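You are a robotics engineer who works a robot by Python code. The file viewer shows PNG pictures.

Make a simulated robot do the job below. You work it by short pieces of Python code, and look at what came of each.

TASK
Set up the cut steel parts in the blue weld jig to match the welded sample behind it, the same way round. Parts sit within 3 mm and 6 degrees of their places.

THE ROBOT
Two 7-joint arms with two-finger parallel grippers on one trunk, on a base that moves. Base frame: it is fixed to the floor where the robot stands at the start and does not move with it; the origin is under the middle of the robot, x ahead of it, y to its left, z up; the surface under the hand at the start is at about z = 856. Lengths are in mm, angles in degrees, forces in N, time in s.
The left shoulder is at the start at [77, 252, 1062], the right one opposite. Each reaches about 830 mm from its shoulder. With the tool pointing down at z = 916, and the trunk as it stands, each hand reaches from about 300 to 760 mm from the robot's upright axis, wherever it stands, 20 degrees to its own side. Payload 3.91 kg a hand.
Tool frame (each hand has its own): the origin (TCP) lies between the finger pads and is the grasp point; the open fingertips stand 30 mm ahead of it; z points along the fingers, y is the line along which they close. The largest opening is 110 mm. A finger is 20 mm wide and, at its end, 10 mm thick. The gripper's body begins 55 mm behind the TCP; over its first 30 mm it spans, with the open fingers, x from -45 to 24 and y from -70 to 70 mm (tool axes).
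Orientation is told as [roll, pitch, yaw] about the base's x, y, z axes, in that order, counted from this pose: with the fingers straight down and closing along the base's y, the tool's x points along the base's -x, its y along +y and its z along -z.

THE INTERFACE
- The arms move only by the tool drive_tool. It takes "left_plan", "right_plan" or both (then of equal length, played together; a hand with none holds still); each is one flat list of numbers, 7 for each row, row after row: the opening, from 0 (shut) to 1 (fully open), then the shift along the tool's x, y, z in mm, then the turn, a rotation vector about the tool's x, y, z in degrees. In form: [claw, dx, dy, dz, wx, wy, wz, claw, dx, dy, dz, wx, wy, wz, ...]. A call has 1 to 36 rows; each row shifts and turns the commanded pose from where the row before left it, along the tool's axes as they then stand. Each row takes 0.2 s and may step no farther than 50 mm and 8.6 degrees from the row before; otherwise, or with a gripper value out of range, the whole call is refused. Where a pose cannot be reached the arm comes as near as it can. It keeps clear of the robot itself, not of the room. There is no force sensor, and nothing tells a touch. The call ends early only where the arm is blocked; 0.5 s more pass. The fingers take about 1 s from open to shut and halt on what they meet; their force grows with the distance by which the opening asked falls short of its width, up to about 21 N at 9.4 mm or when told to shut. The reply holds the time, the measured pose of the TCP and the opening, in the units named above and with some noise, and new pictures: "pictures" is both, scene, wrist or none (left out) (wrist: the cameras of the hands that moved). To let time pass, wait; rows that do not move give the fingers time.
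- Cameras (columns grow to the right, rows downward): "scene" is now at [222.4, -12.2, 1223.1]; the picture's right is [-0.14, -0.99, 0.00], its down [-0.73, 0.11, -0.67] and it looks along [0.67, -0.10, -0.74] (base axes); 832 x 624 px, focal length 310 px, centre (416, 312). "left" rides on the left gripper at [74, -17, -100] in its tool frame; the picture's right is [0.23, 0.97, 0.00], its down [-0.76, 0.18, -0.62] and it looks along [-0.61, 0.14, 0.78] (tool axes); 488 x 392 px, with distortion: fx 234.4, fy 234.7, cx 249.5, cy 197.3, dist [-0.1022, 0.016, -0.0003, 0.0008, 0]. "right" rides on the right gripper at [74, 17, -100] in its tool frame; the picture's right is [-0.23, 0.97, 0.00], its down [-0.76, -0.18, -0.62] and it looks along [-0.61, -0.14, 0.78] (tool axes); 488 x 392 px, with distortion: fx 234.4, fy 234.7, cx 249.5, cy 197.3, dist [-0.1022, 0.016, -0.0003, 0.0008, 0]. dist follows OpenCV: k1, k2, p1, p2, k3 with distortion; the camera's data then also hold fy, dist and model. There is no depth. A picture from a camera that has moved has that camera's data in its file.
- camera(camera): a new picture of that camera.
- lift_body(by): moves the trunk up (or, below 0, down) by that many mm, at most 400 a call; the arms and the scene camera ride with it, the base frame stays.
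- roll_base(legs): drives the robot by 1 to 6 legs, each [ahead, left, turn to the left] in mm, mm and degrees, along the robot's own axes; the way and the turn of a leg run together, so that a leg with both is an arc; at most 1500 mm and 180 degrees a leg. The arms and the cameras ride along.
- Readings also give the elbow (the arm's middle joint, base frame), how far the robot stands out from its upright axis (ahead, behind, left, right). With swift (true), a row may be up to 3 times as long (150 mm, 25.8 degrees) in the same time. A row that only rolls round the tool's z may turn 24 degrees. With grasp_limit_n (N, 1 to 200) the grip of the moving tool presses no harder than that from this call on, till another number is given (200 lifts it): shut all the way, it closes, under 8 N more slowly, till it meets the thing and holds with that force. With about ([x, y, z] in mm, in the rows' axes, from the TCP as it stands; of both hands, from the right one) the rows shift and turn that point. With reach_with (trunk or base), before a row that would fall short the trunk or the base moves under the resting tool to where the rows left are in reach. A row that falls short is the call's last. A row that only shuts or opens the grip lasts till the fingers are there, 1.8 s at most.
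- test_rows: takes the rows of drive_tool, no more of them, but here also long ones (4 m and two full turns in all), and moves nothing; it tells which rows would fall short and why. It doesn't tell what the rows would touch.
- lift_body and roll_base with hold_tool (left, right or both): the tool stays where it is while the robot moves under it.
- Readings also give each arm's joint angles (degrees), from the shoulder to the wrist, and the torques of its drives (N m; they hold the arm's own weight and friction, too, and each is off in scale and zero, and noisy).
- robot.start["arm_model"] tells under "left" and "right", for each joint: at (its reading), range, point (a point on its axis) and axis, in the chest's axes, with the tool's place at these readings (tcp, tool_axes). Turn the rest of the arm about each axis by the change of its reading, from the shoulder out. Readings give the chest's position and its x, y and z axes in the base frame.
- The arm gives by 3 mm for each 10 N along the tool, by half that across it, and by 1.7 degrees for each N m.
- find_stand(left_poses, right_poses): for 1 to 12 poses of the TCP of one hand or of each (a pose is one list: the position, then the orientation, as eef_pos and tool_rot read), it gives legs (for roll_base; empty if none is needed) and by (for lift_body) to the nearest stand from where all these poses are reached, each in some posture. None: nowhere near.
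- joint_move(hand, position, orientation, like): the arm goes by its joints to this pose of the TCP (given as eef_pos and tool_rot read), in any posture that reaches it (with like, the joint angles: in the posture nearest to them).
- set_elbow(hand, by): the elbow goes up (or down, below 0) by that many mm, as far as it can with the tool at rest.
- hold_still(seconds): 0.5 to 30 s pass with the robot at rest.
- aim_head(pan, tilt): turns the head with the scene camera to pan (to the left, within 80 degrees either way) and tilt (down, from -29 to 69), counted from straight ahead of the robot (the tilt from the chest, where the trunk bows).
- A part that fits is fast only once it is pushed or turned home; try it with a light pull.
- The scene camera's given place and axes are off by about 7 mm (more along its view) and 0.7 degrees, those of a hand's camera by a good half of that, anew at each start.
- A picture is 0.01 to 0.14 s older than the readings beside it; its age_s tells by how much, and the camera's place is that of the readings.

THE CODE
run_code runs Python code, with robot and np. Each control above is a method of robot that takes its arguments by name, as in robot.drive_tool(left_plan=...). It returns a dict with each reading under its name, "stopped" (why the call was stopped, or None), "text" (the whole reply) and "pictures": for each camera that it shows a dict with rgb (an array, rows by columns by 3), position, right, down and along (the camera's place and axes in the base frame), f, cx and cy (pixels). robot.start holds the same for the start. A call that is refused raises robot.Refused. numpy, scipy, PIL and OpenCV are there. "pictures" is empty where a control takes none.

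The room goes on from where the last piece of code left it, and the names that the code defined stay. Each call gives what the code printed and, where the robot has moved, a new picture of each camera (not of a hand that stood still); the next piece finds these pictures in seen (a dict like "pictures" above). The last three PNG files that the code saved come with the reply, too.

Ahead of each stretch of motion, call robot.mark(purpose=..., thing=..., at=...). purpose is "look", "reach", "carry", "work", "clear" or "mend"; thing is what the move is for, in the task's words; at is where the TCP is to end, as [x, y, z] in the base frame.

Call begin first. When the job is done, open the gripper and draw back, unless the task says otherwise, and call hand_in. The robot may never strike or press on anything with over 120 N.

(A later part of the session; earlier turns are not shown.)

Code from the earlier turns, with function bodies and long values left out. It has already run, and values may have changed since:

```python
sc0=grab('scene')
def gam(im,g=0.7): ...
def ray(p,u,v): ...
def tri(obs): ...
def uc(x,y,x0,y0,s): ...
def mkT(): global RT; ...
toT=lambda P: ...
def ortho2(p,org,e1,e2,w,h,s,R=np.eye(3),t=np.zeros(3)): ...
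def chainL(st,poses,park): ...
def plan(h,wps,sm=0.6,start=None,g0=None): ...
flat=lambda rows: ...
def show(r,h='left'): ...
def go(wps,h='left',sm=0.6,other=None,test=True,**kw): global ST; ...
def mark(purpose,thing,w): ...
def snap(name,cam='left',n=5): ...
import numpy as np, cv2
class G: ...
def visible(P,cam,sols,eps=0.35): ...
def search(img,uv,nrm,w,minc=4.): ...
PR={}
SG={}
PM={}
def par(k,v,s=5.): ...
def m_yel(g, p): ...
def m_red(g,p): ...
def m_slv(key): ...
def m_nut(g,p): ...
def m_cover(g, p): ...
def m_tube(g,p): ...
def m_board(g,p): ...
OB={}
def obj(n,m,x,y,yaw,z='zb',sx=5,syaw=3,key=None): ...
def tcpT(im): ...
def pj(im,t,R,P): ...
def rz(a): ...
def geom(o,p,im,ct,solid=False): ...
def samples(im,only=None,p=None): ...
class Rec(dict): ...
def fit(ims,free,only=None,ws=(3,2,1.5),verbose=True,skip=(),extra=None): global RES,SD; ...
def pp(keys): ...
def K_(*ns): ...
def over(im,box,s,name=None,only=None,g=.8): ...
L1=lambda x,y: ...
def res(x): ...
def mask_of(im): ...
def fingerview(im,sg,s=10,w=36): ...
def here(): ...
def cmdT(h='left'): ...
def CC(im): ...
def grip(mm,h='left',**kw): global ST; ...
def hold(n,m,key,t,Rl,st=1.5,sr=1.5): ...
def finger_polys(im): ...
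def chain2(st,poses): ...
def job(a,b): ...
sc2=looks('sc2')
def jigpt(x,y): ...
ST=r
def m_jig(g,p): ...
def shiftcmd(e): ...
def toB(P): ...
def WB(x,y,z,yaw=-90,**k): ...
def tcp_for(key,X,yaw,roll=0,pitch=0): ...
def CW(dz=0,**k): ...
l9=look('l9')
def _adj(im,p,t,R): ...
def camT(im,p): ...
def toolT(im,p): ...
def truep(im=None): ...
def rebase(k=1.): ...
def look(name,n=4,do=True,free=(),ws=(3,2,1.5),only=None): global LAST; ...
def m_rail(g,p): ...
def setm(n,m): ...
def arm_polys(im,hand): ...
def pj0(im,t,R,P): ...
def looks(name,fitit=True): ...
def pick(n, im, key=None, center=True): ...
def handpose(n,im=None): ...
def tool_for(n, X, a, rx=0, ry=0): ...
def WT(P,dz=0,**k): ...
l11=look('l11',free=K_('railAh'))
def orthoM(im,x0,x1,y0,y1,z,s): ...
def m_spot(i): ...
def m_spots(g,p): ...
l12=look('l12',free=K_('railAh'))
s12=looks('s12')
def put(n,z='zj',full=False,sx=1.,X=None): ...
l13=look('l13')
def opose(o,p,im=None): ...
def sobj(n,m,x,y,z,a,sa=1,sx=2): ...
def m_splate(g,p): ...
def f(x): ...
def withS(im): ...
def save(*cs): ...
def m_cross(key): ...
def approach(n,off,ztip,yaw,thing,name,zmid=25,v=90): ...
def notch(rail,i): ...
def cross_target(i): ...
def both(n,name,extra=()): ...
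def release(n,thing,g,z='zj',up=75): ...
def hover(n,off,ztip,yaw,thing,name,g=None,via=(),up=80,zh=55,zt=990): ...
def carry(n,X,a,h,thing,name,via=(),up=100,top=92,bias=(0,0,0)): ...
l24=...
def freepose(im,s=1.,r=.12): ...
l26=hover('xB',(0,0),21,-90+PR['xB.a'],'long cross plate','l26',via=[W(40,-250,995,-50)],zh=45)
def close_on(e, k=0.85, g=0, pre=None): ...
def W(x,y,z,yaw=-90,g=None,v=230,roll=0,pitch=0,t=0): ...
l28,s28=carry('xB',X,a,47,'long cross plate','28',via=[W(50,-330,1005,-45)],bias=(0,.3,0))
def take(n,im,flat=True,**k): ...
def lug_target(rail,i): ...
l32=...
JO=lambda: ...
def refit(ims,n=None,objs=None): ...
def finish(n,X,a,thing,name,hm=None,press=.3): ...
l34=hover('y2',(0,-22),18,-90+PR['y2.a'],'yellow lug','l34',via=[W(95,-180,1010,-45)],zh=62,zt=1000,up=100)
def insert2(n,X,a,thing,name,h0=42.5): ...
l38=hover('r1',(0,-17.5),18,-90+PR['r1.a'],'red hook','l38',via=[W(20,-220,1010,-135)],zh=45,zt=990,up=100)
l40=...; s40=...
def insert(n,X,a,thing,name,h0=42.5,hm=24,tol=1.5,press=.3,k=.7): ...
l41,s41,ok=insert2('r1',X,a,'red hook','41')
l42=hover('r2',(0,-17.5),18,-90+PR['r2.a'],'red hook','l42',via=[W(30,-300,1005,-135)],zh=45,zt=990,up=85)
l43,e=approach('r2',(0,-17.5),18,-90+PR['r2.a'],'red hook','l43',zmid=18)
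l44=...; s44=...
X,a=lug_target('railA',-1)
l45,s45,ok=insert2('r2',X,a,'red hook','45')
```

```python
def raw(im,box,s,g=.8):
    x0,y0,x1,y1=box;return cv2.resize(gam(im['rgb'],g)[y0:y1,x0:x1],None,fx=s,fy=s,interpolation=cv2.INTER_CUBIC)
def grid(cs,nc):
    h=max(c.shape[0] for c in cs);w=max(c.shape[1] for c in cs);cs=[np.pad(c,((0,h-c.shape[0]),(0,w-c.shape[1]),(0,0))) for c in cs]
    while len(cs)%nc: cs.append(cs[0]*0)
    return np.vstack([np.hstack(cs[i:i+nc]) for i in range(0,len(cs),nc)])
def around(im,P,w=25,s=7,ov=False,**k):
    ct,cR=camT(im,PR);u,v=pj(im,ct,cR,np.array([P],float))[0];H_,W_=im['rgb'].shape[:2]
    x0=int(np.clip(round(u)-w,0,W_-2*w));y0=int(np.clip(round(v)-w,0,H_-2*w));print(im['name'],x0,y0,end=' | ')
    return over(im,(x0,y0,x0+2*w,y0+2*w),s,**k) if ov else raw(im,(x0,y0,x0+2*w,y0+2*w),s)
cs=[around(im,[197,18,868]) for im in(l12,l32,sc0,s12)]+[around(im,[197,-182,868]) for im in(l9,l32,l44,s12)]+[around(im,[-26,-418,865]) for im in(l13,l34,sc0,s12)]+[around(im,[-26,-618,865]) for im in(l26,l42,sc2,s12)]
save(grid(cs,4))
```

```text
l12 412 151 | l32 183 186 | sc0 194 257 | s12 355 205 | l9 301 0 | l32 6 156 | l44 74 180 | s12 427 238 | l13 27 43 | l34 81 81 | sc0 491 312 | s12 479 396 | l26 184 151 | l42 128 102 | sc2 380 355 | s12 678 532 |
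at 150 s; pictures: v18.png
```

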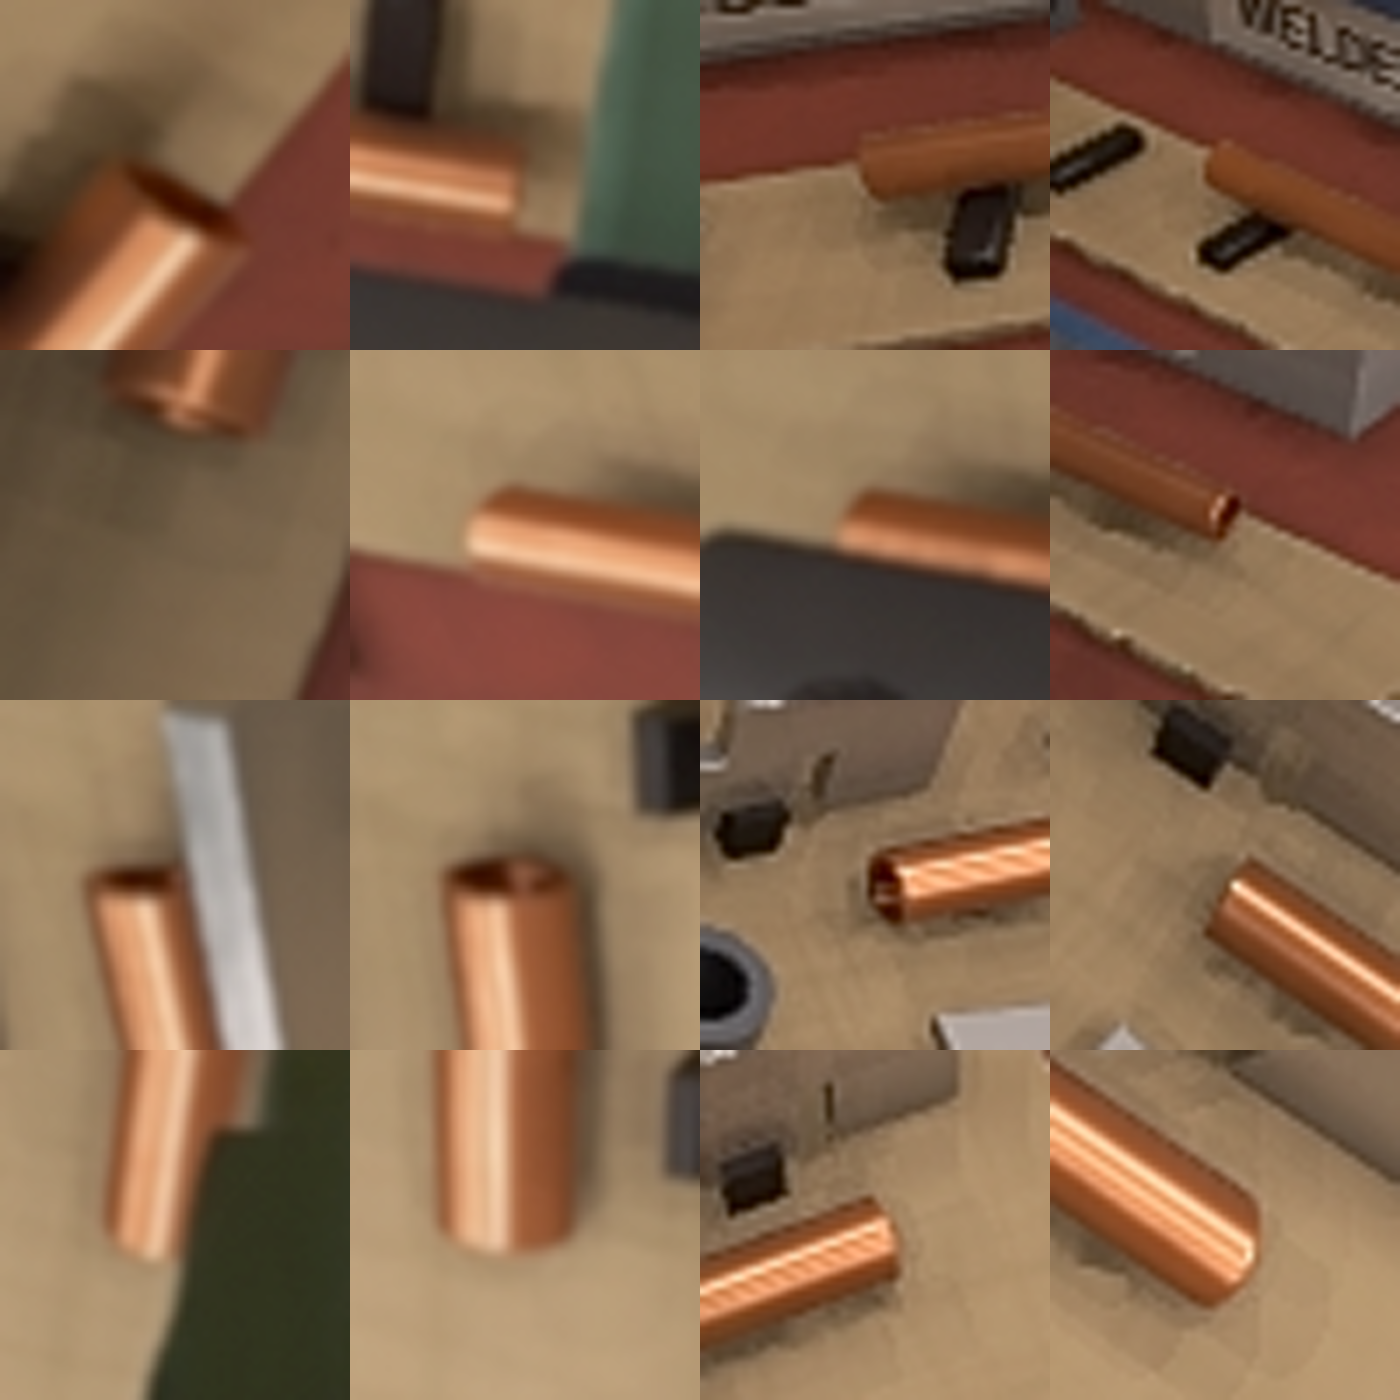

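```python
def T3(*o):
    X,r=tri([(CC(im),)+uc(x,y,x0,y0,7) for im,x,y,x0,y0 in o]);print(toT(X),r);return toT(X)
A2=T3((l12,178,205,412,151),(l32,165,182,183,186),(sc0,172,168,194,257),(s12,172,165,355,205))
B2=T3((l9,187,62,301,0),(l32,142,185,6,156),(s12,174,166,427,238))
A1=T3((l13,135,180,27,43),(l34,158,177,81,81),(sc0,187,187,491,312),(s12,178,195,479,396))
B1=T3((l42,157,178,128,102),(sc2,180,188,380,355),(s12,185,208,678,532))
def m_tube(g,p):   # origin on the axis
    R,L=p['tR'],p['tL'];g.sil((0,-L,0),(0,L,0),R,30)
    for s_ in(1,-1): g.circle((0,s_*L,0),R,20,'end',(1,0,0),(0,0,1))
    g.cyl_solid((0,0,0),R,-L,L,'y')
for n,A,B in(('t1',A1,B1),('t2',A2,B2)):
    setm(n,m_tube);c=(A+B)/2;d=A-B
    par(n+'.x',c[0],1);par(n+'.y',c[1],1);par(n+'.z',c[2]-PR['zb'],1);par(n+'.a',-np.degrees(d[0]/d[1]),.5);par(n+'.rx',np.degrees(d[2]/d[1]),.4);print(np.linalg.norm(d))
par('tR',7,.5);par('tL',99.5,.7)
ims=[l9,l11,l12,l13,l26,l32,l34,l38,l42,l44,sc0,sc2,s12]
fit(ims,set(K_('t1','t2')+['tR','tL']),only=['t1','t2'],ws=(1.2,1,1));pp(K_('t1','t2')+['tR','tL'])
cs=[around(im,[197,18,868],ov=True) for im in(l12,l32,sc0,s12)]+[around(im,[-26,-418,865],ov=True) for im in(l34,s12)]+[around(im,[-26,-618,865],ov=True) for im in(l42,s12)]
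save(grid(cs,4))
```

```text
[194.26  16.73 873.08] [[-0.2, 0.3], [0.1, 0.7], [0.2, 0.1], [-0.2, 0.2]]
[ 194.66 -181.5   874.27] [[-1.5, 0.1], [0.6, 0.2], [0.2, -0.3]]
[ -29.2  -418.64  866.02] [[2.0, 0.1], [-1.5, 0.2], [0.1, -0.1], [-0.3, -0.2]]
[ -28.47 -618.    865.26] [[-0.5, -0.1], [0.8, -0.4], [-1.6, -1.3]]
199.36503270275745
198.23392239886218
n 826 median 0.19
t1.x=-28.57(0.04)  t1.y=-518.13(0.09)  t1.a=0.11(0.04)  t2.x=195.06(0.21)  t2.y=-82.11(0.09)  t2.a=0.18(0.13)  t1.z=8.58(0.09)  t1.rx=-0.04(0.07)  t1.ry=-0.00(0.01)  t2.z=16.36(0.21)  t2.rx=-0.11(0.12)  t2.ry=0.00(0.01)  tR=7.84(0.04)  tL=99.26(0.07)
l12 412 151 | l32 183 186 | sc0 194 257 | s12 355 205 | l34 81 81 | s12 479 396 | l42 128 102 | s12 678 532 |
at 150 s; pictures: v19.png
```

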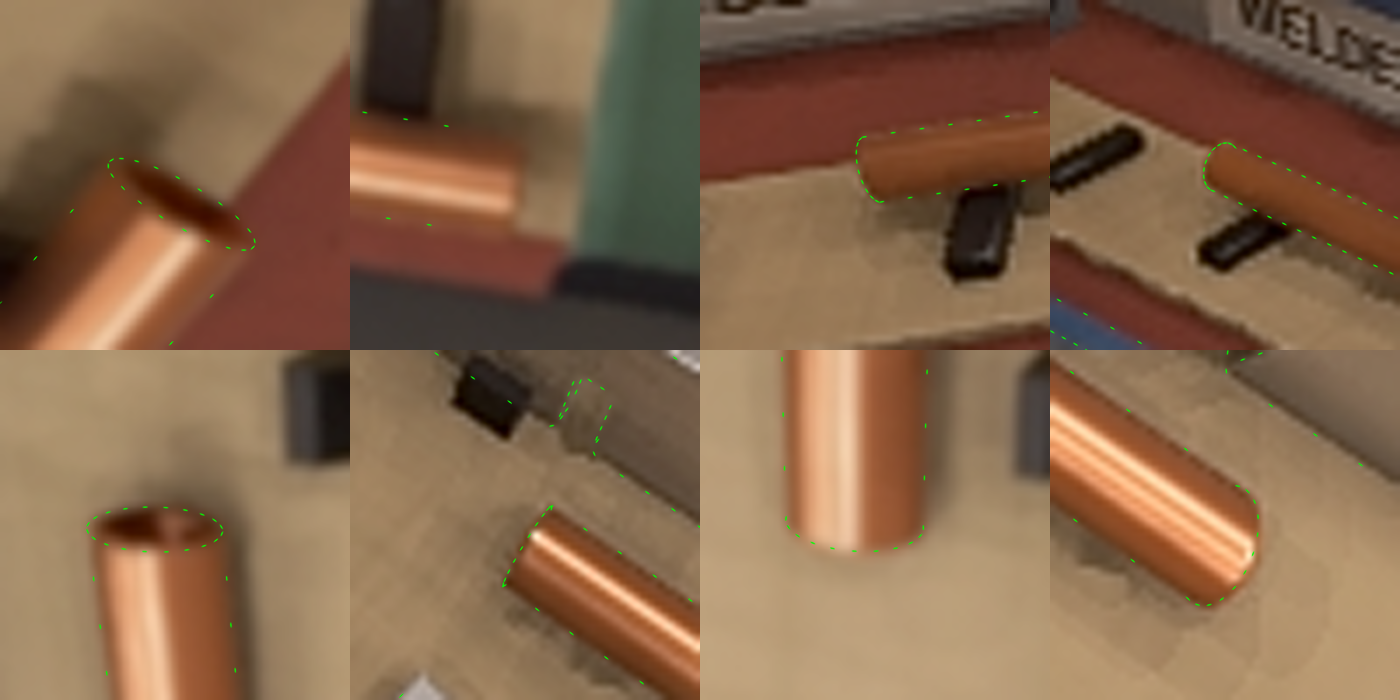

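```python
ct,cR=camT(l44,PR);t,R=toolT(l44,PR);q=CC(l44)
for uv in((76,207),(437,262),(30,268),(468,317)):
    r_=R.T@(RT.T@ray(q,*uv));o=R.T@(ct-t);print(o+r_*(24-o[0])/r_[0])
PR['tR']=PM['tR']=8;SG['tR']=.1
release('r2','red hook',16,up=85);shiftcmd([-1,0,3,0,0,0])
X,_=opose(OB['t2'],PR)
w=W(X[0],X[1]-18,X[2]-4.5+30+32,-90+PR['t2.a'],g=32);mark('reach','tube',w)
go([CW(85,v=170),W(X[0]-10,X[1]-18,1000,-90,g=32),W(X[0],X[1]-18,975,-90,g=32,v=120),dict(w,v=120)])
l46=look('l46');s46=looks('s46')
fit([l46,s46],set(K_('l46','s46')),ws=(1.5,1.2),verbose=False);print(truep(),X)
save(over(l46,(60,0,488,250),3),over(s46,(330,150,560,310),5))
```

```text
[ 24.   -53.76 -56.93]
[ 24.    56.84 -56.37]
[ 24.   -53.21 -75.57]
[ 24.    54.25 -75.51]
t 150.2 stop None T [ 76.92 -41.1  909.4 ] rot [-0.1   0.3   0.39] grip 15.8 err [-1.13  0.64 -1.41 -0.08  0.19  0.21] q [124.5, 92.7, -85.3, 105.9, 92.0, -96.7, 27.9]
t 154.7 stop None T [ 196.45 -100.63  925.7 ] rot [  0.    -0.2  -90.01] grip 31.4 err [ 1.43 -0.4  -4.63  0.   -0.2  -0.19] q [123.3, 69.6, -81.4, 82.2, 89.3, -99.2, -63.0]
l46 true [ 195.15 -101.4   926.93    0.05   -0.38  -89.89] true-cmd [ 0.09 -1.29 -3.4   0.05 -0.38 -0.07] adj [ 0.7  -0.63  0.76 -0.01 -0.07  0.08] res {'jig': (91, 0.45), 'n1': (32, 0.2), 't2': (53, 0.4), 'railA': (38, 0.42), 'xB': (41, 0.17), 'r2': (31, 0.43)}
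[ 195.17 -101.39  926.92    0.03   -0.37  -89.89] [195.06 -82.11 872.83]
at 155 s; pictures: scene, left, v20.png
```

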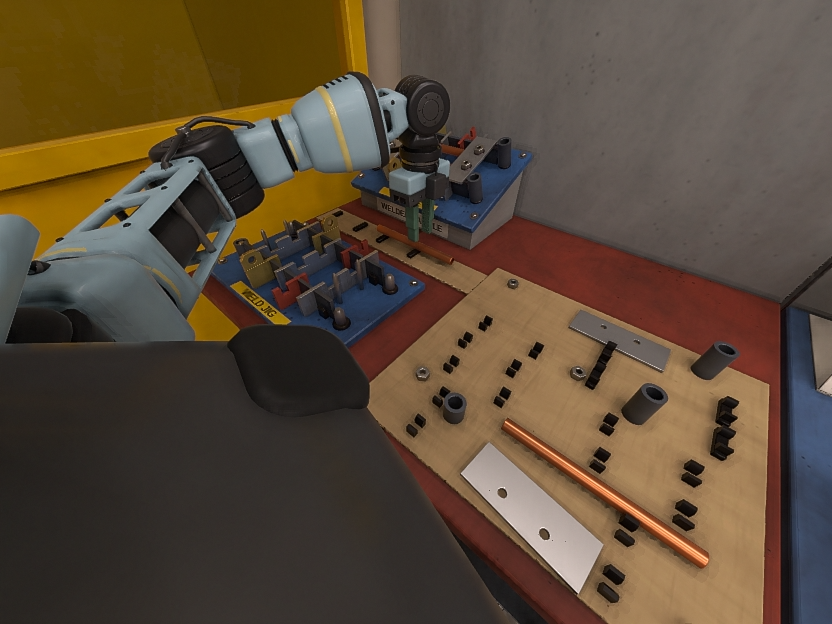

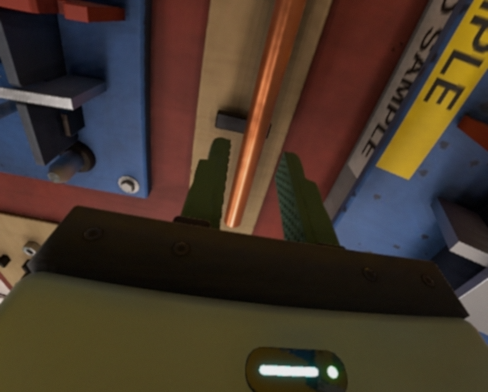

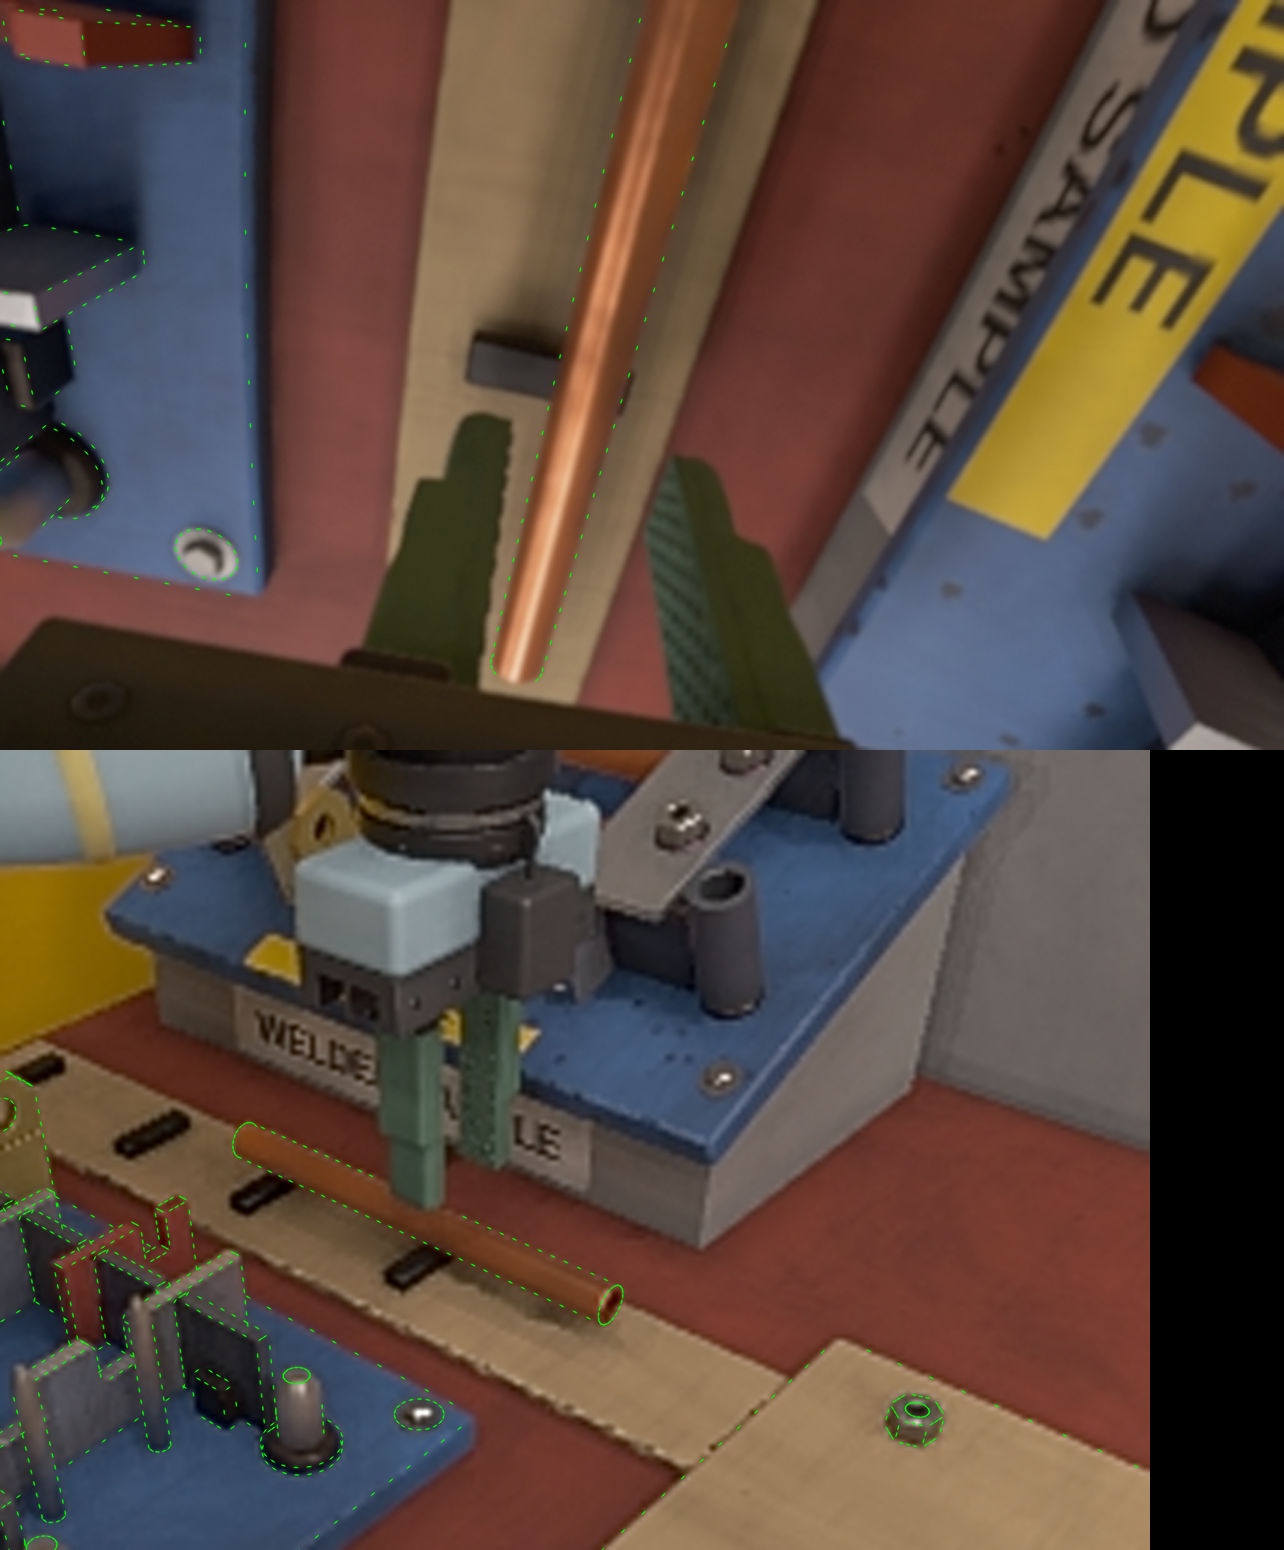

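```python
l47,e=approach('t2',(0,-18),-4.5,-90+PR['t2.a'],'tube','l47',zmid=5,v=50)
if np.abs(e[:2]).max()<3.2 and e[2]<2.2:
    close_on(e*[1,0,0],pre=26)
    take('t2',l47)
    def tube_target(sg):
        ps=[opose(OB[k],PR) for k in('xA','xS','xB')];x=np.mean([(X+R@[0,-sg*PR['xt'],0])[0] for X,R in ps]);x=.7*x+.3*jigpt(sg*24,0)[0]
        return np.array([x,jigpt(sg*24,0)[1],PR['zj']+PR['H']-PR['xtd']+8]),PR['jig.a']
    X,a=tube_target(1)
    l48,s48=carry('t2',X,a,52,'tube','48',up=105,top=72)
    save(over(l48,(60,0,460,250),3),over(s48,(220,180,440,330),5))
```

```text
rebase [ 0.11 -1.29 -3.41  0.03 -0.37 -0.07]
t 155.9 stop None T [193.92 -98.51 898.  ] rot [  0.1    0.5  -89.71] grip 31.4 err [-1.33  1.49 -0.33  0.1   0.5   0.11] q [120.2, 70.3, -82.0, 83.4, 88.2, -95.8, -62.6]
l47 true [ 193.93 -100.65  898.58    0.07    0.36  -89.89] true-cmd [-1.19 -0.54  0.25  0.07  0.36 -0.07] adj [ 0.34  0.62  0.92 -0.08 -0.    0.03] res {'jig': (66, 0.46), 't2': (41, 0.43), 'xB': (30, 0.19)}
grasp error [-1.19 -0.54  0.25]
t 156.4 stop None T [193.92 -98.51 898.  ] rot [  0.1    0.5  -89.71] grip 15.3 err [-1.33  1.49 -0.33  0.1   0.5   0.11] q [120.2, 70.3, -82.0, 83.4, 88.2, -95.8, -62.6]
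in hand [18.38  1.14 25.86]
angles [  0.47   0.07 -90.07]
t 159.1 stop None T [ 30.22 -16.49 975.7 ] rot [  0.1    0.5  -89.71] grip 15.3 err [-0.46  1.45  0.47  0.03  0.5   0.21] q [128.1, 99.3, -75.7, 110.2, 95.8, -109.0, -63.9]
l48 true [ 28.74 -17.38 976.75   0.26   0.37 -89.94] true-cmd [-1.82  0.6   1.51  0.19  0.37 -0.03] adj [ 0.1   0.82  0.86  0.03 -0.16 -0.02] res {'jig': (102, 0.13), 'spots': (95, 0.18), 'railA': (73, 0.18), 'railB': (97, 0.43), 'xS': (103, 0.31), 'xB': (51, 0.23), 'y1': (76, 0.38), 'y2': (81, 0.67), 'r1': (65, 0.23), 'r2': (39, 0.15), 't2': (28, 0.13)}
t2h.x=17.18(0.59)  t2h.y=0.37(0.10)  t2h.z=26.24(0.36)  t2h.rx=-0.02(0.25)  t2h.ry=0.00(0.12)  t2h.a=-0.01(0.11)
part [ 29.22  -0.04 950.59   0.35  -0.19   0.04]
want [ 30.86   0.4  897.37] 0.0845763160519577
at 159 s; pictures: scene, left, v21.png
```

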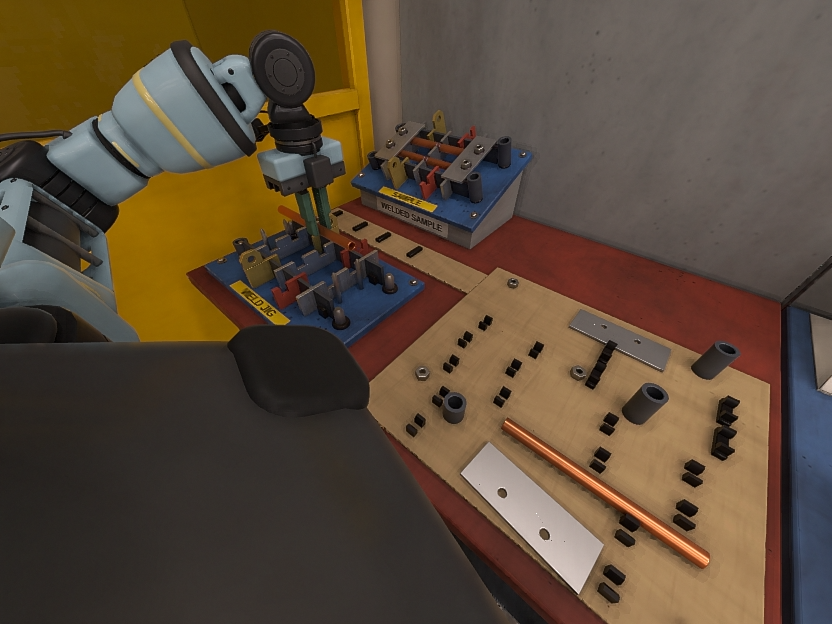

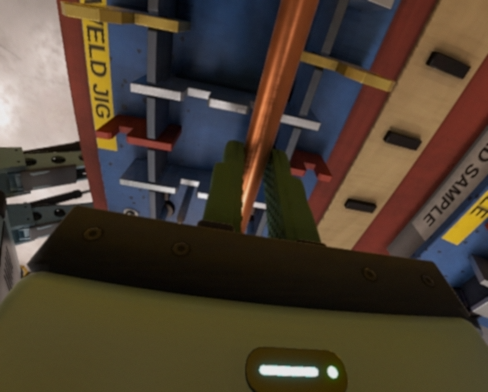

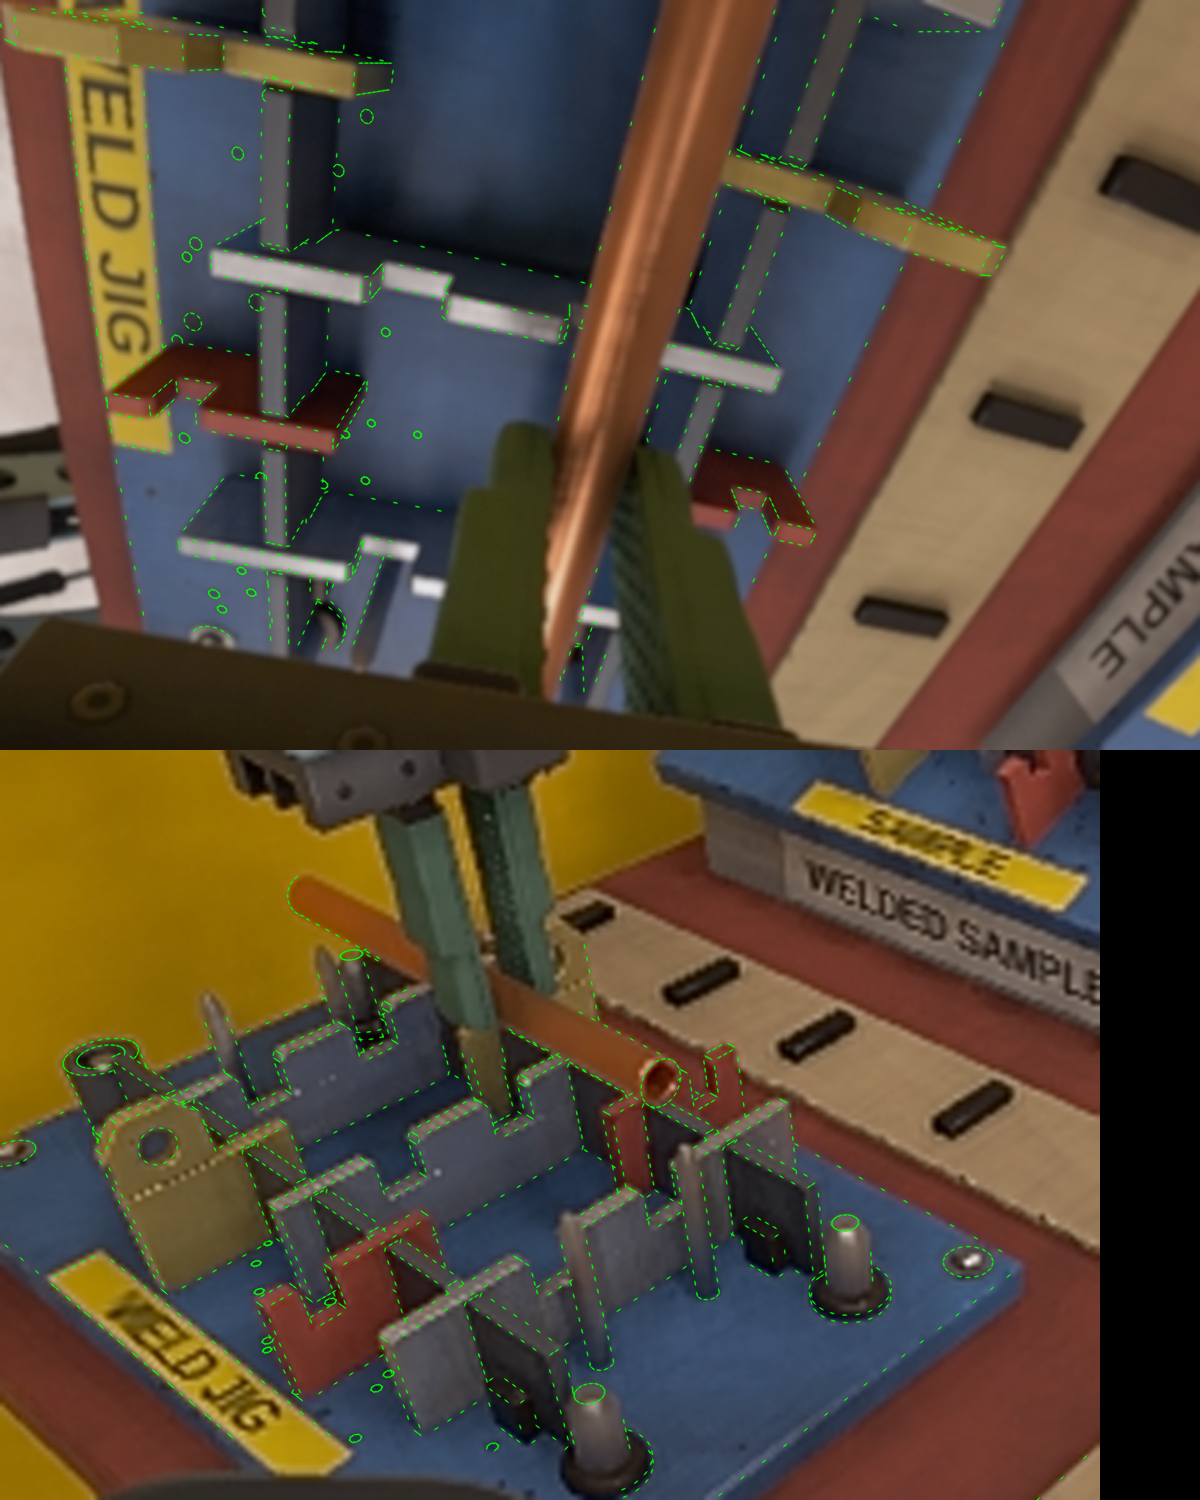

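```python
def m_tips(g,p):
    for a in(1,-1):
        for b in(1,-1): g.circle((a*p['ph'],b*p['qy'],p['qH']),p['qr2'],10,'tip');g.sil((a*p['ph'],b*p['qy'],p['qH']-p['qt']),(a*p['ph'],b*p['qy'],p['qH']),p['qr'],3,'taper',r2=p['qr2'])
par('qr2',1.8,.5);par('qt',7,1.5)
tp=[tri([(CC(l24),)+uc(37,261,60,0,3),(CC(l40),)+uc(951,310,60,0,3),(CC(l28),)+uc(508,338,60,0,3)]),tri([(CC(l24),)+uc(79,489,60,0,3),(CC(l44),)+uc(265,165,60,0,3),(CC(l40),)+uc(1093,29,60,0,3)])]
for X_,r_ in tp: print(toT(X_)-[PR['jig.x'],PR['jig.y'],PR['zj']],r_)
PR['qH']=PM['qH']=np.mean([X_[2] for X_,r_ in tp])-PR['zj'];SG['qH']=.5
OB['tips']=dict(OB['jig'],m=m_tips)
PM['t2h.x']=18.2;SG['t2h.x']=.5
refit([l48,s48],'t2');X,a=tube_target(1);print(X,a,handpose('t2'));pp(K_('t2h'))
l49,s49,ok=insert('t2',X,a,'tube','49',h0=47,hm=21,tol=1.8,press=0);print(ok)
save(over(l49,(60,0,460,250),3),over(s49,(240,195,400,315),6))
```

```text
[ -23.98 -105.13   60.62] [[0.1, -0.1], [-0.1, 0.2], [-0.2, 0.3]]
[  24.09 -104.92   61.38] [[-0.1, 0.1], [-0.3, -0.1], [-0.4, 0.0]]
[ 30.94   0.4  897.37] 0.0845763160519577 [ 29.34   0.87 950.49   0.38  -0.1    0.12]
t2h.x=17.96(0.43)  t2h.y=0.36(0.10)  t2h.z=26.16(0.38)  t2h.rx=0.01(0.28)  t2h.ry=0.00(0.12)  t2h.a=-0.00(0.11)
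rebase [-1.62  0.72  1.3   0.1   0.37  0.03]
t 161.0 stop None T [ 30.3 -16.8 945. ] rot [  0.4   -0.1  -89.91] grip 15.3 err [ 0.15  0.63  0.47  0.33 -0.09  0.  ] q [125.2, 101.0, -78.7, 111.5, 94.6, -102.8, -64.6]
l49a true [ 30.21 -17.3  945.54   0.43   0.01 -89.86] true-cmd [0.11 0.12 1.01 0.36 0.02 0.05] adj [ 1.03  0.14  0.49  0.03 -0.06  0.02] res {'jig': (59, 0.09), 'spots': (58, 0.16), 'railA': (49, 0.14), 'railB': (79, 0.19), 'xS': (103, 0.14), 'xB': (52, 0.21), 'y1': (77, 0.53), 'y2': (68, 0.41), 'r1': (67, 0.21), 'r2': (37, 0.14), 't2': (27, 0.1)}
t2h.x=18.02(0.43)  t2h.y=0.38(0.10)  t2h.z=26.14(0.41)  t2h.rx=0.05(0.30)  t2h.ry=0.00(0.12)  t2h.a=-0.02(0.11)
part [ 30.74   0.73 919.4    0.06  -0.36   0.12]
mid error [-0.2   0.33  1.02] 0.03439397571014524
rebase [0.11 0.12 1.   0.36 0.01 0.05]
t 162.4 stop None T [ 30.47 -17.12 923.6 ] rot [  0.    -0.1  -90.11] grip 15.3 err [-0.07  0.38  0.08 -0.07 -0.05 -0.21] q [123.0, 101.3, -80.8, 111.7, 93.6, -99.2, -65.2]
l49b true [ 31.49 -17.27 924.07  -0.01  -0.   -90.15] true-cmd [ 0.98  0.23  0.54 -0.08  0.04 -0.25] adj [ 0.87  0.4  -0.78  0.04 -0.02  0.02] res {'jig': (51, 0.2), 'spots': (50, 0.22), 'railA': (46, 0.22), 'railB': (66, 0.17), 'xS': (106, 0.13), 'y1': (86, 0.44), 'y2': (59, 0.53), 'r1': (70, 0.18), 'r2': (33, 0.15), 't2': (26, 0.09)}
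t2h.x=18.14(0.46)  t2h.y=0.26(0.11)  t2h.z=25.95(0.46)  t2h.rx=-0.01(0.41)  t2h.ry=0.00(0.12)  t2h.a=0.14(0.12)
part [ 31.78   0.87 898.11  -0.01   0.08  -0.  ]
end error [0.84 0.47 0.74] -0.08826067501905754 [3.99, -0.95, 7.76, -0.14, 0.16, 0.13, -0.08]
True
at 162 s; pictures: scene, left, v22.png
```

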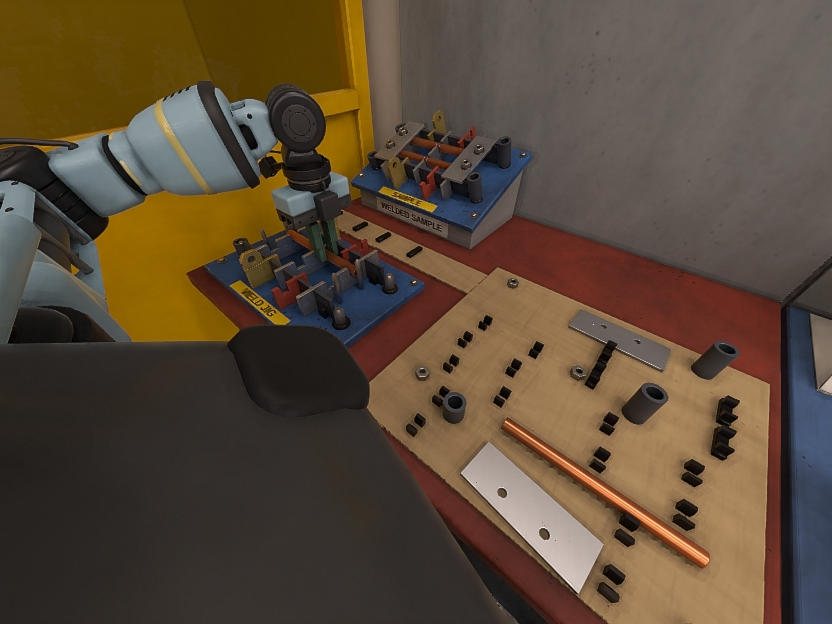

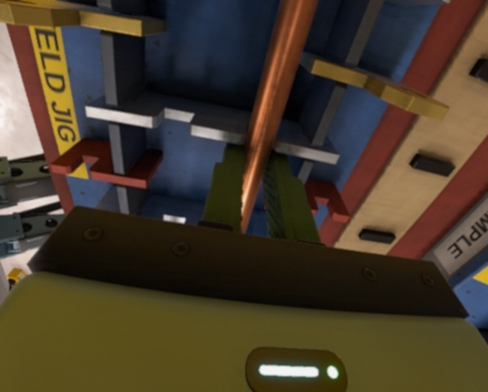

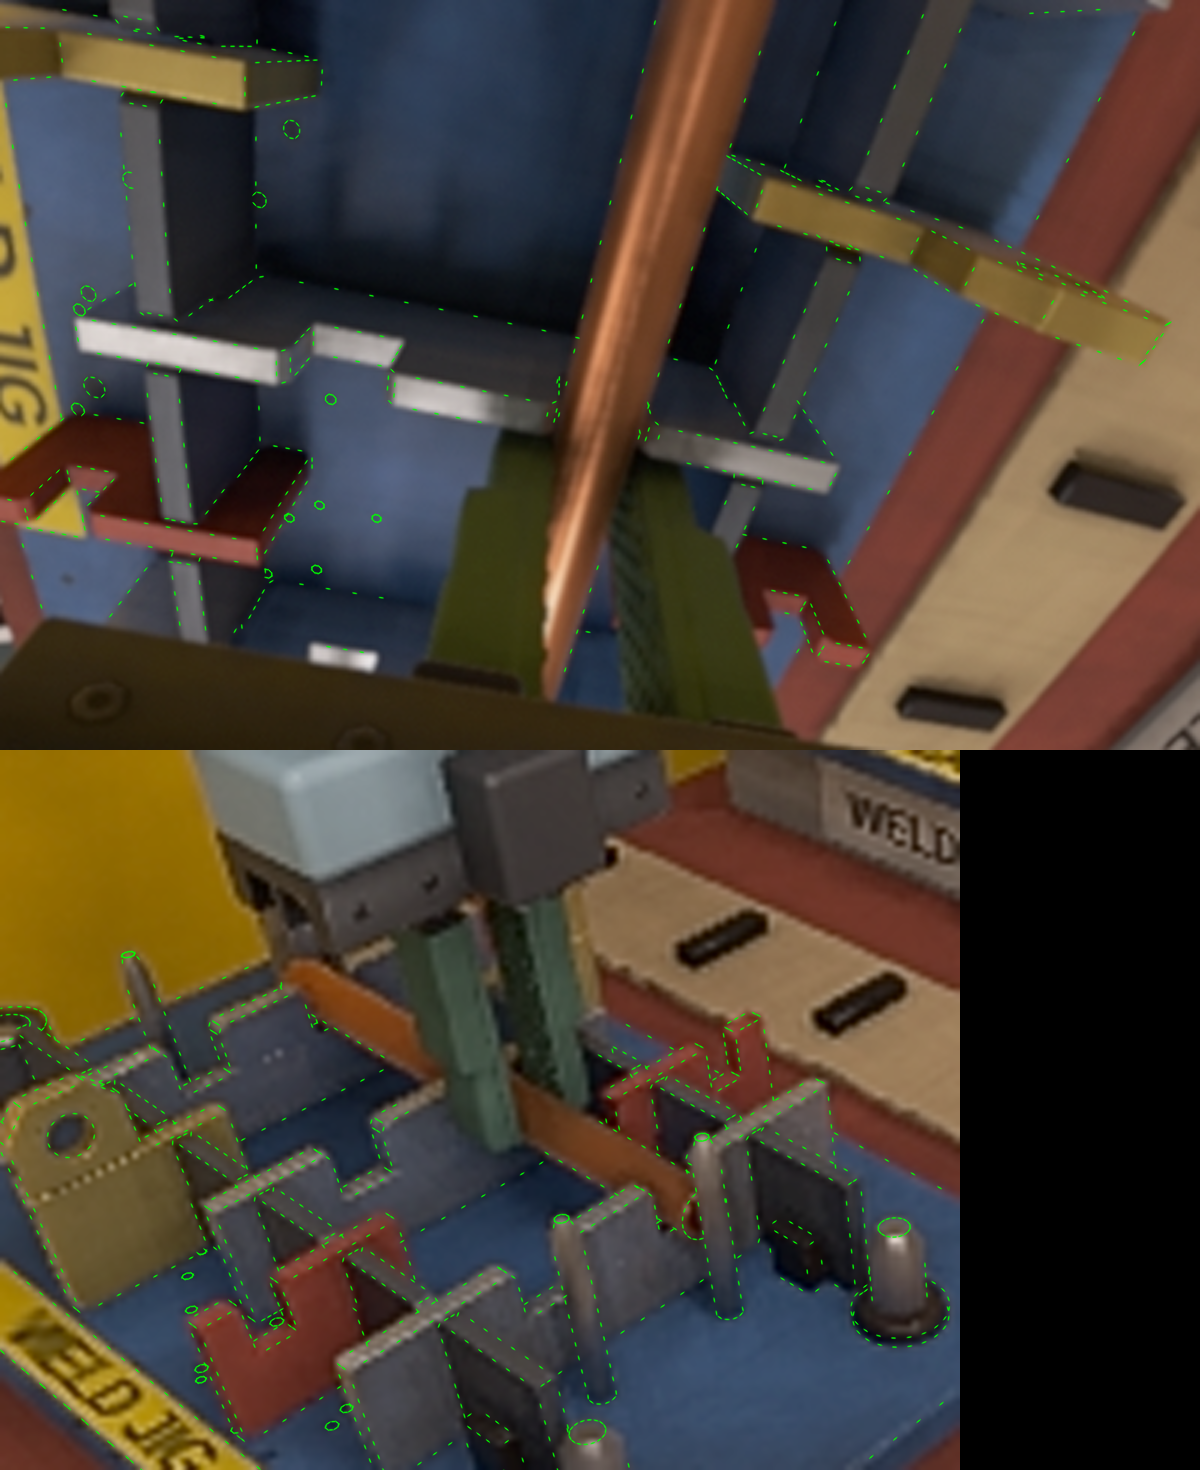

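```python
def put(n,z='zj',full=.5,sx=1.,X=None):
    X=handpose(n) if X is None else X;m=OB.pop(n)['m'];obj(n,m,X[0],X[1],X[5],z,sx=sx,syaw=1,key=n+'j')
    par(n+'j.z',X[2]-PR[z],1);par(n+'j.rx',0,1);par(n+'j.ry',0,.01 if n[0]=='t' else 1)
release('t2','tube',23,up=85)
X,_=opose(OB['t1'],PR)
w=W(X[0],X[1]-21,X[2]-5+30+32,-90+PR['t1.a'],g=26);mark('reach','tube',w)
go([CW(85,v=170),W(25,-290,1000,-90),W(X[0],X[1]-21,965,-90,g=26),dict(w,v=120)])
l50=look('l50');print(truep(),X)
def omap(im,x0,x1,y0,y1,z,s=4):
    o,xs,ys=orthoM(im,x0,x1,y0,y1,z,s);o=gam(o,.8).copy()
    for x in range(int(np.ceil(x0/20))*20,x1,20): i=int((x1-x)*s);cv2.line(o,(0,i),(o.shape[1],i),(0,255,255));cv2.putText(o,str(x),(2,i-2),0,.45,(255,255,255))
    for y in range(int(np.ceil(y0/20))*20,y1,20): j=int((y1-y)*s);cv2.line(o,(j,0),(j,o.shape[0]),(0,255,255));cv2.putText(o,str(y),(j+2,12),0,.45,(255,255,255))
    return o
save(omap(s49,-140,30,-650,-390,PR['zb']+12,4),over(l50,(100,0,420,240),3))
```

```text
t 162.9 stop None T [ 32.77 -16.1  922.9 ] rot [ -0.3   -0.1  -90.11] grip 23.6 err [ 2.13  1.58 -0.62 -0.37 -0.05 -0.21] q [122.8, 101.2, -80.9, 111.6, 93.7, -99.1, -65.1]
t 167.0 stop None T [ -27.05 -539.73  920.1 ] rot [ -0.3   -0.1  -90.01] grip 25.3 err [ 1.57 -0.47 -1.96 -0.3  -0.1  -0.12] q [126.9, 21.2, -86.1, 112.9, 96.4, -93.3, 16.3]
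l50 true [ -29.14 -540.02  922.1    -0.43   -0.05  -90.09] true-cmd [-0.56 -0.89  0.05 -0.43 -0.05 -0.2 ] adj [-0.48 -0.68  0.29 -0.05  0.12 -0.06] res {'s3': (75, 0.11), 's4': (36, 0.19), 'n2': (34, 0.11), 'n3': (46, 0.23), 'p1': (59, 0.36), 't1': (48, 0.34)}
[ -29.14 -540.02  922.1    -0.43   -0.05  -90.09] [ -28.57 -518.13  865.06]
at 167 s; pictures: scene, left, v23.png
```

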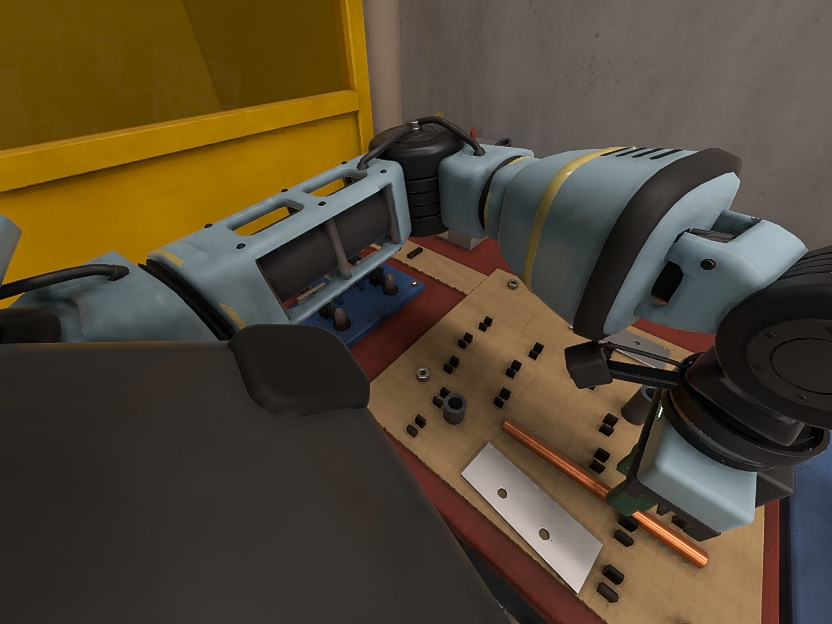

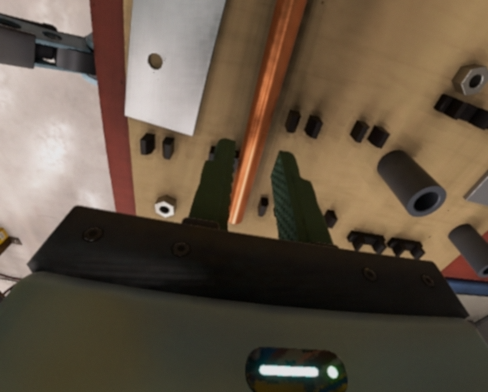

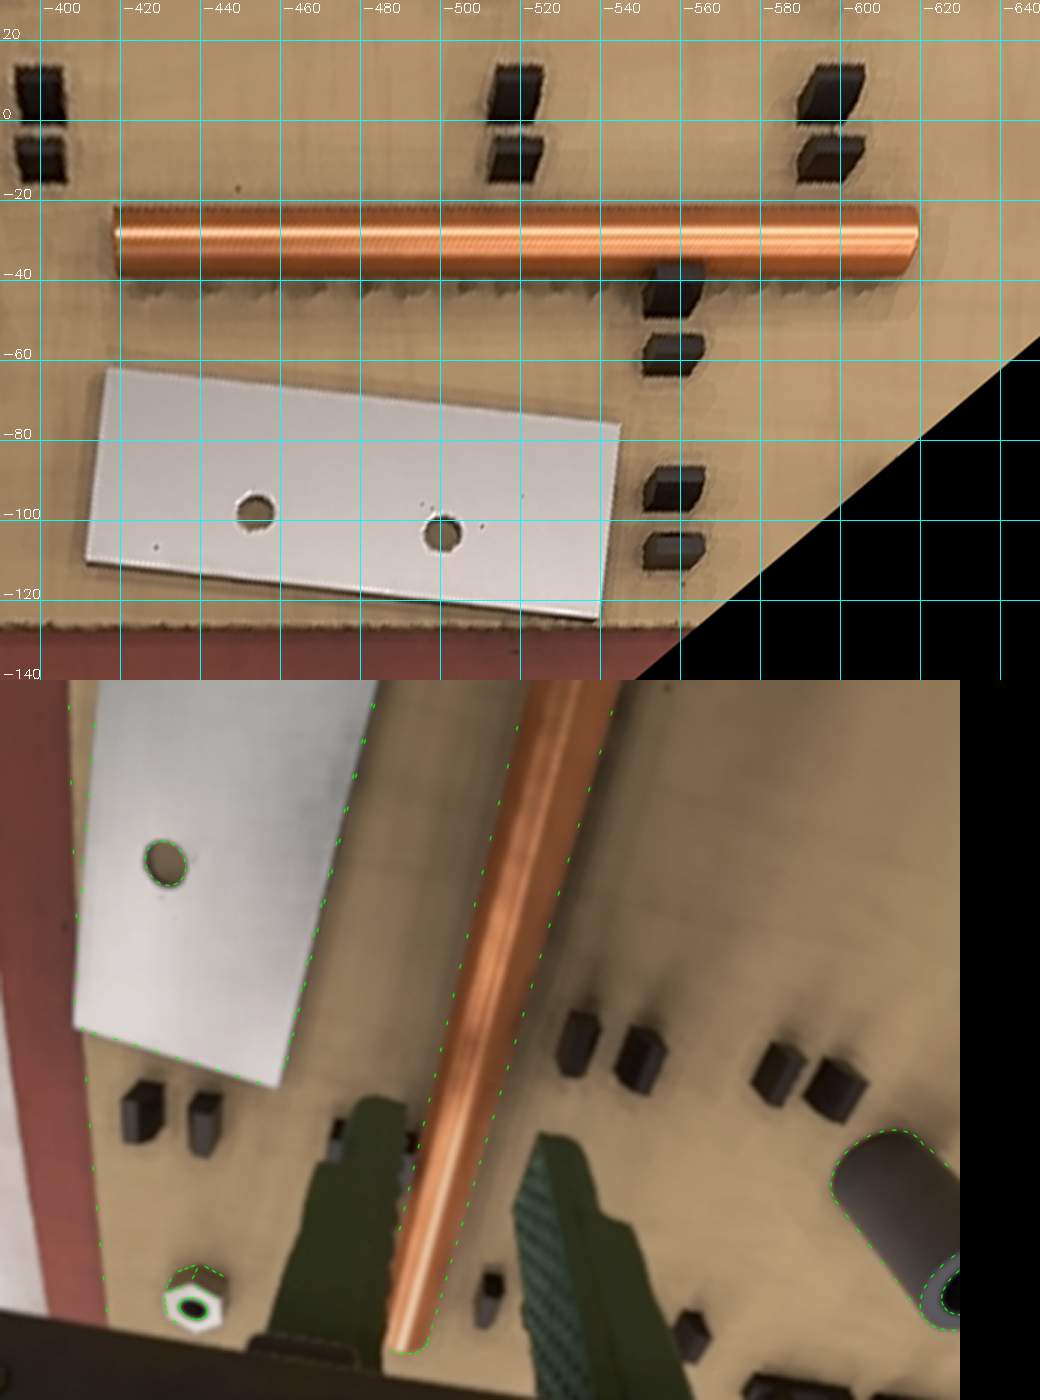

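```python
rebase();X,_=opose(OB['t1'],PR)
zt=X[2]-5+30
w=W(X[0],X[1]+21,zt,-90+PR['t1.a'],v=45);mark('reach','tube',w)
go([W(X[0],X[1]+21,zt+22,-90+PR['t1.a'],v=90,g=28),w],sm=.4)
l51=look('l51');e=truep()[:3]-[X[0],X[1]+21,zt];print(e)
if np.abs(e[:2]).max()<3.2 and e[2]<2.2:
    close_on(e*[1,0,0],pre=24)
    take('t1',l51);SG['t1h.x']=.5
    X,a=tube_target(-1)
    l52,s52=carry('t1',X,a,52,'tube','52',via=[W(15,-250,1000,-90)],up=105,top=75)
    save(over(l52,(60,0,460,250),3),over(s52,(200,180,420,330),5))
```

```text
rebase [-0.56 -0.89  0.05 -0.43 -0.05 -0.2 ]
t 168.8 stop None T [ -27.44 -494.24  889.4 ] rot [  0.1    0.   -90.11] grip 28.2 err [ 0.89  2.98 -0.66  0.1   0.   -0.22] q [124.2, 28.8, -88.9, 120.4, 92.4, -91.0, 15.8]
l51 true [ -28.53 -496.37  890.8     0.08    0.07  -90.03] true-cmd [ 0.05  0.76  0.75  0.08  0.07 -0.14] adj [-1.21 -0.04  1.23  0.02  0.07 -0.03] res {'n3': (50, 0.31), 'p1': (83, 0.5), 't1': (50, 0.37)}
[0.05 0.76 0.75]
t 169.6 stop None T [ -26.44 -495.53  890.4 ] rot [  0.2    0.   -90.11] grip 15.2 err [ 1.99  1.78  0.34  0.2   0.   -0.22] q [124.3, 28.8, -88.8, 120.4, 92.5, -91.0, 15.8]
in hand [-21.8   -0.07  25.72]
angles [  0.11   0.08 -90.14]
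t 173.9 stop None T [-17.5   23.45 974.  ] rot [  0.1    0.1  -90.11] grip 15.2 err [-0.14  1.32 -1.09  0.02  0.1  -0.19] q [116.8, 110.5, -67.9, 112.8, 98.5, -104.7, -72.0]
l52 true [-18.3   22.84 973.81   0.15   0.12 -90.13] true-cmd [-0.84  0.71 -1.28  0.07  0.12 -0.22] adj [0.57 0.29 0.24 0.12 0.11 0.03] res {'jig': (105, 0.14), 'spots': (32, 0.24), 'railA': (93, 0.28), 'railB': (76, 0.21), 'xA': (107, 0.57), 'xS': (61, 0.3), 'y1': (66, 0.29), 'y2': (80, 0.37), 'r1': (44, 0.19), 'r2': (45, 0.13), 't2': (42, 0.26), 't1': (36, 0.19)}
t1h.x=-21.64(0.08)  t1h.y=0.24(0.13)  t1h.z=26.40(0.47)  t1h.rx=0.56(0.33)  t1h.ry=-0.00(0.12)  t1h.a=0.21(0.10)
part [-18.04   1.25 947.35   0.69  -0.08   0.08]
want [-17.09   0.33 897.37] 0.0845763160519577
at 174 s; pictures: scene, left, v24.png
```

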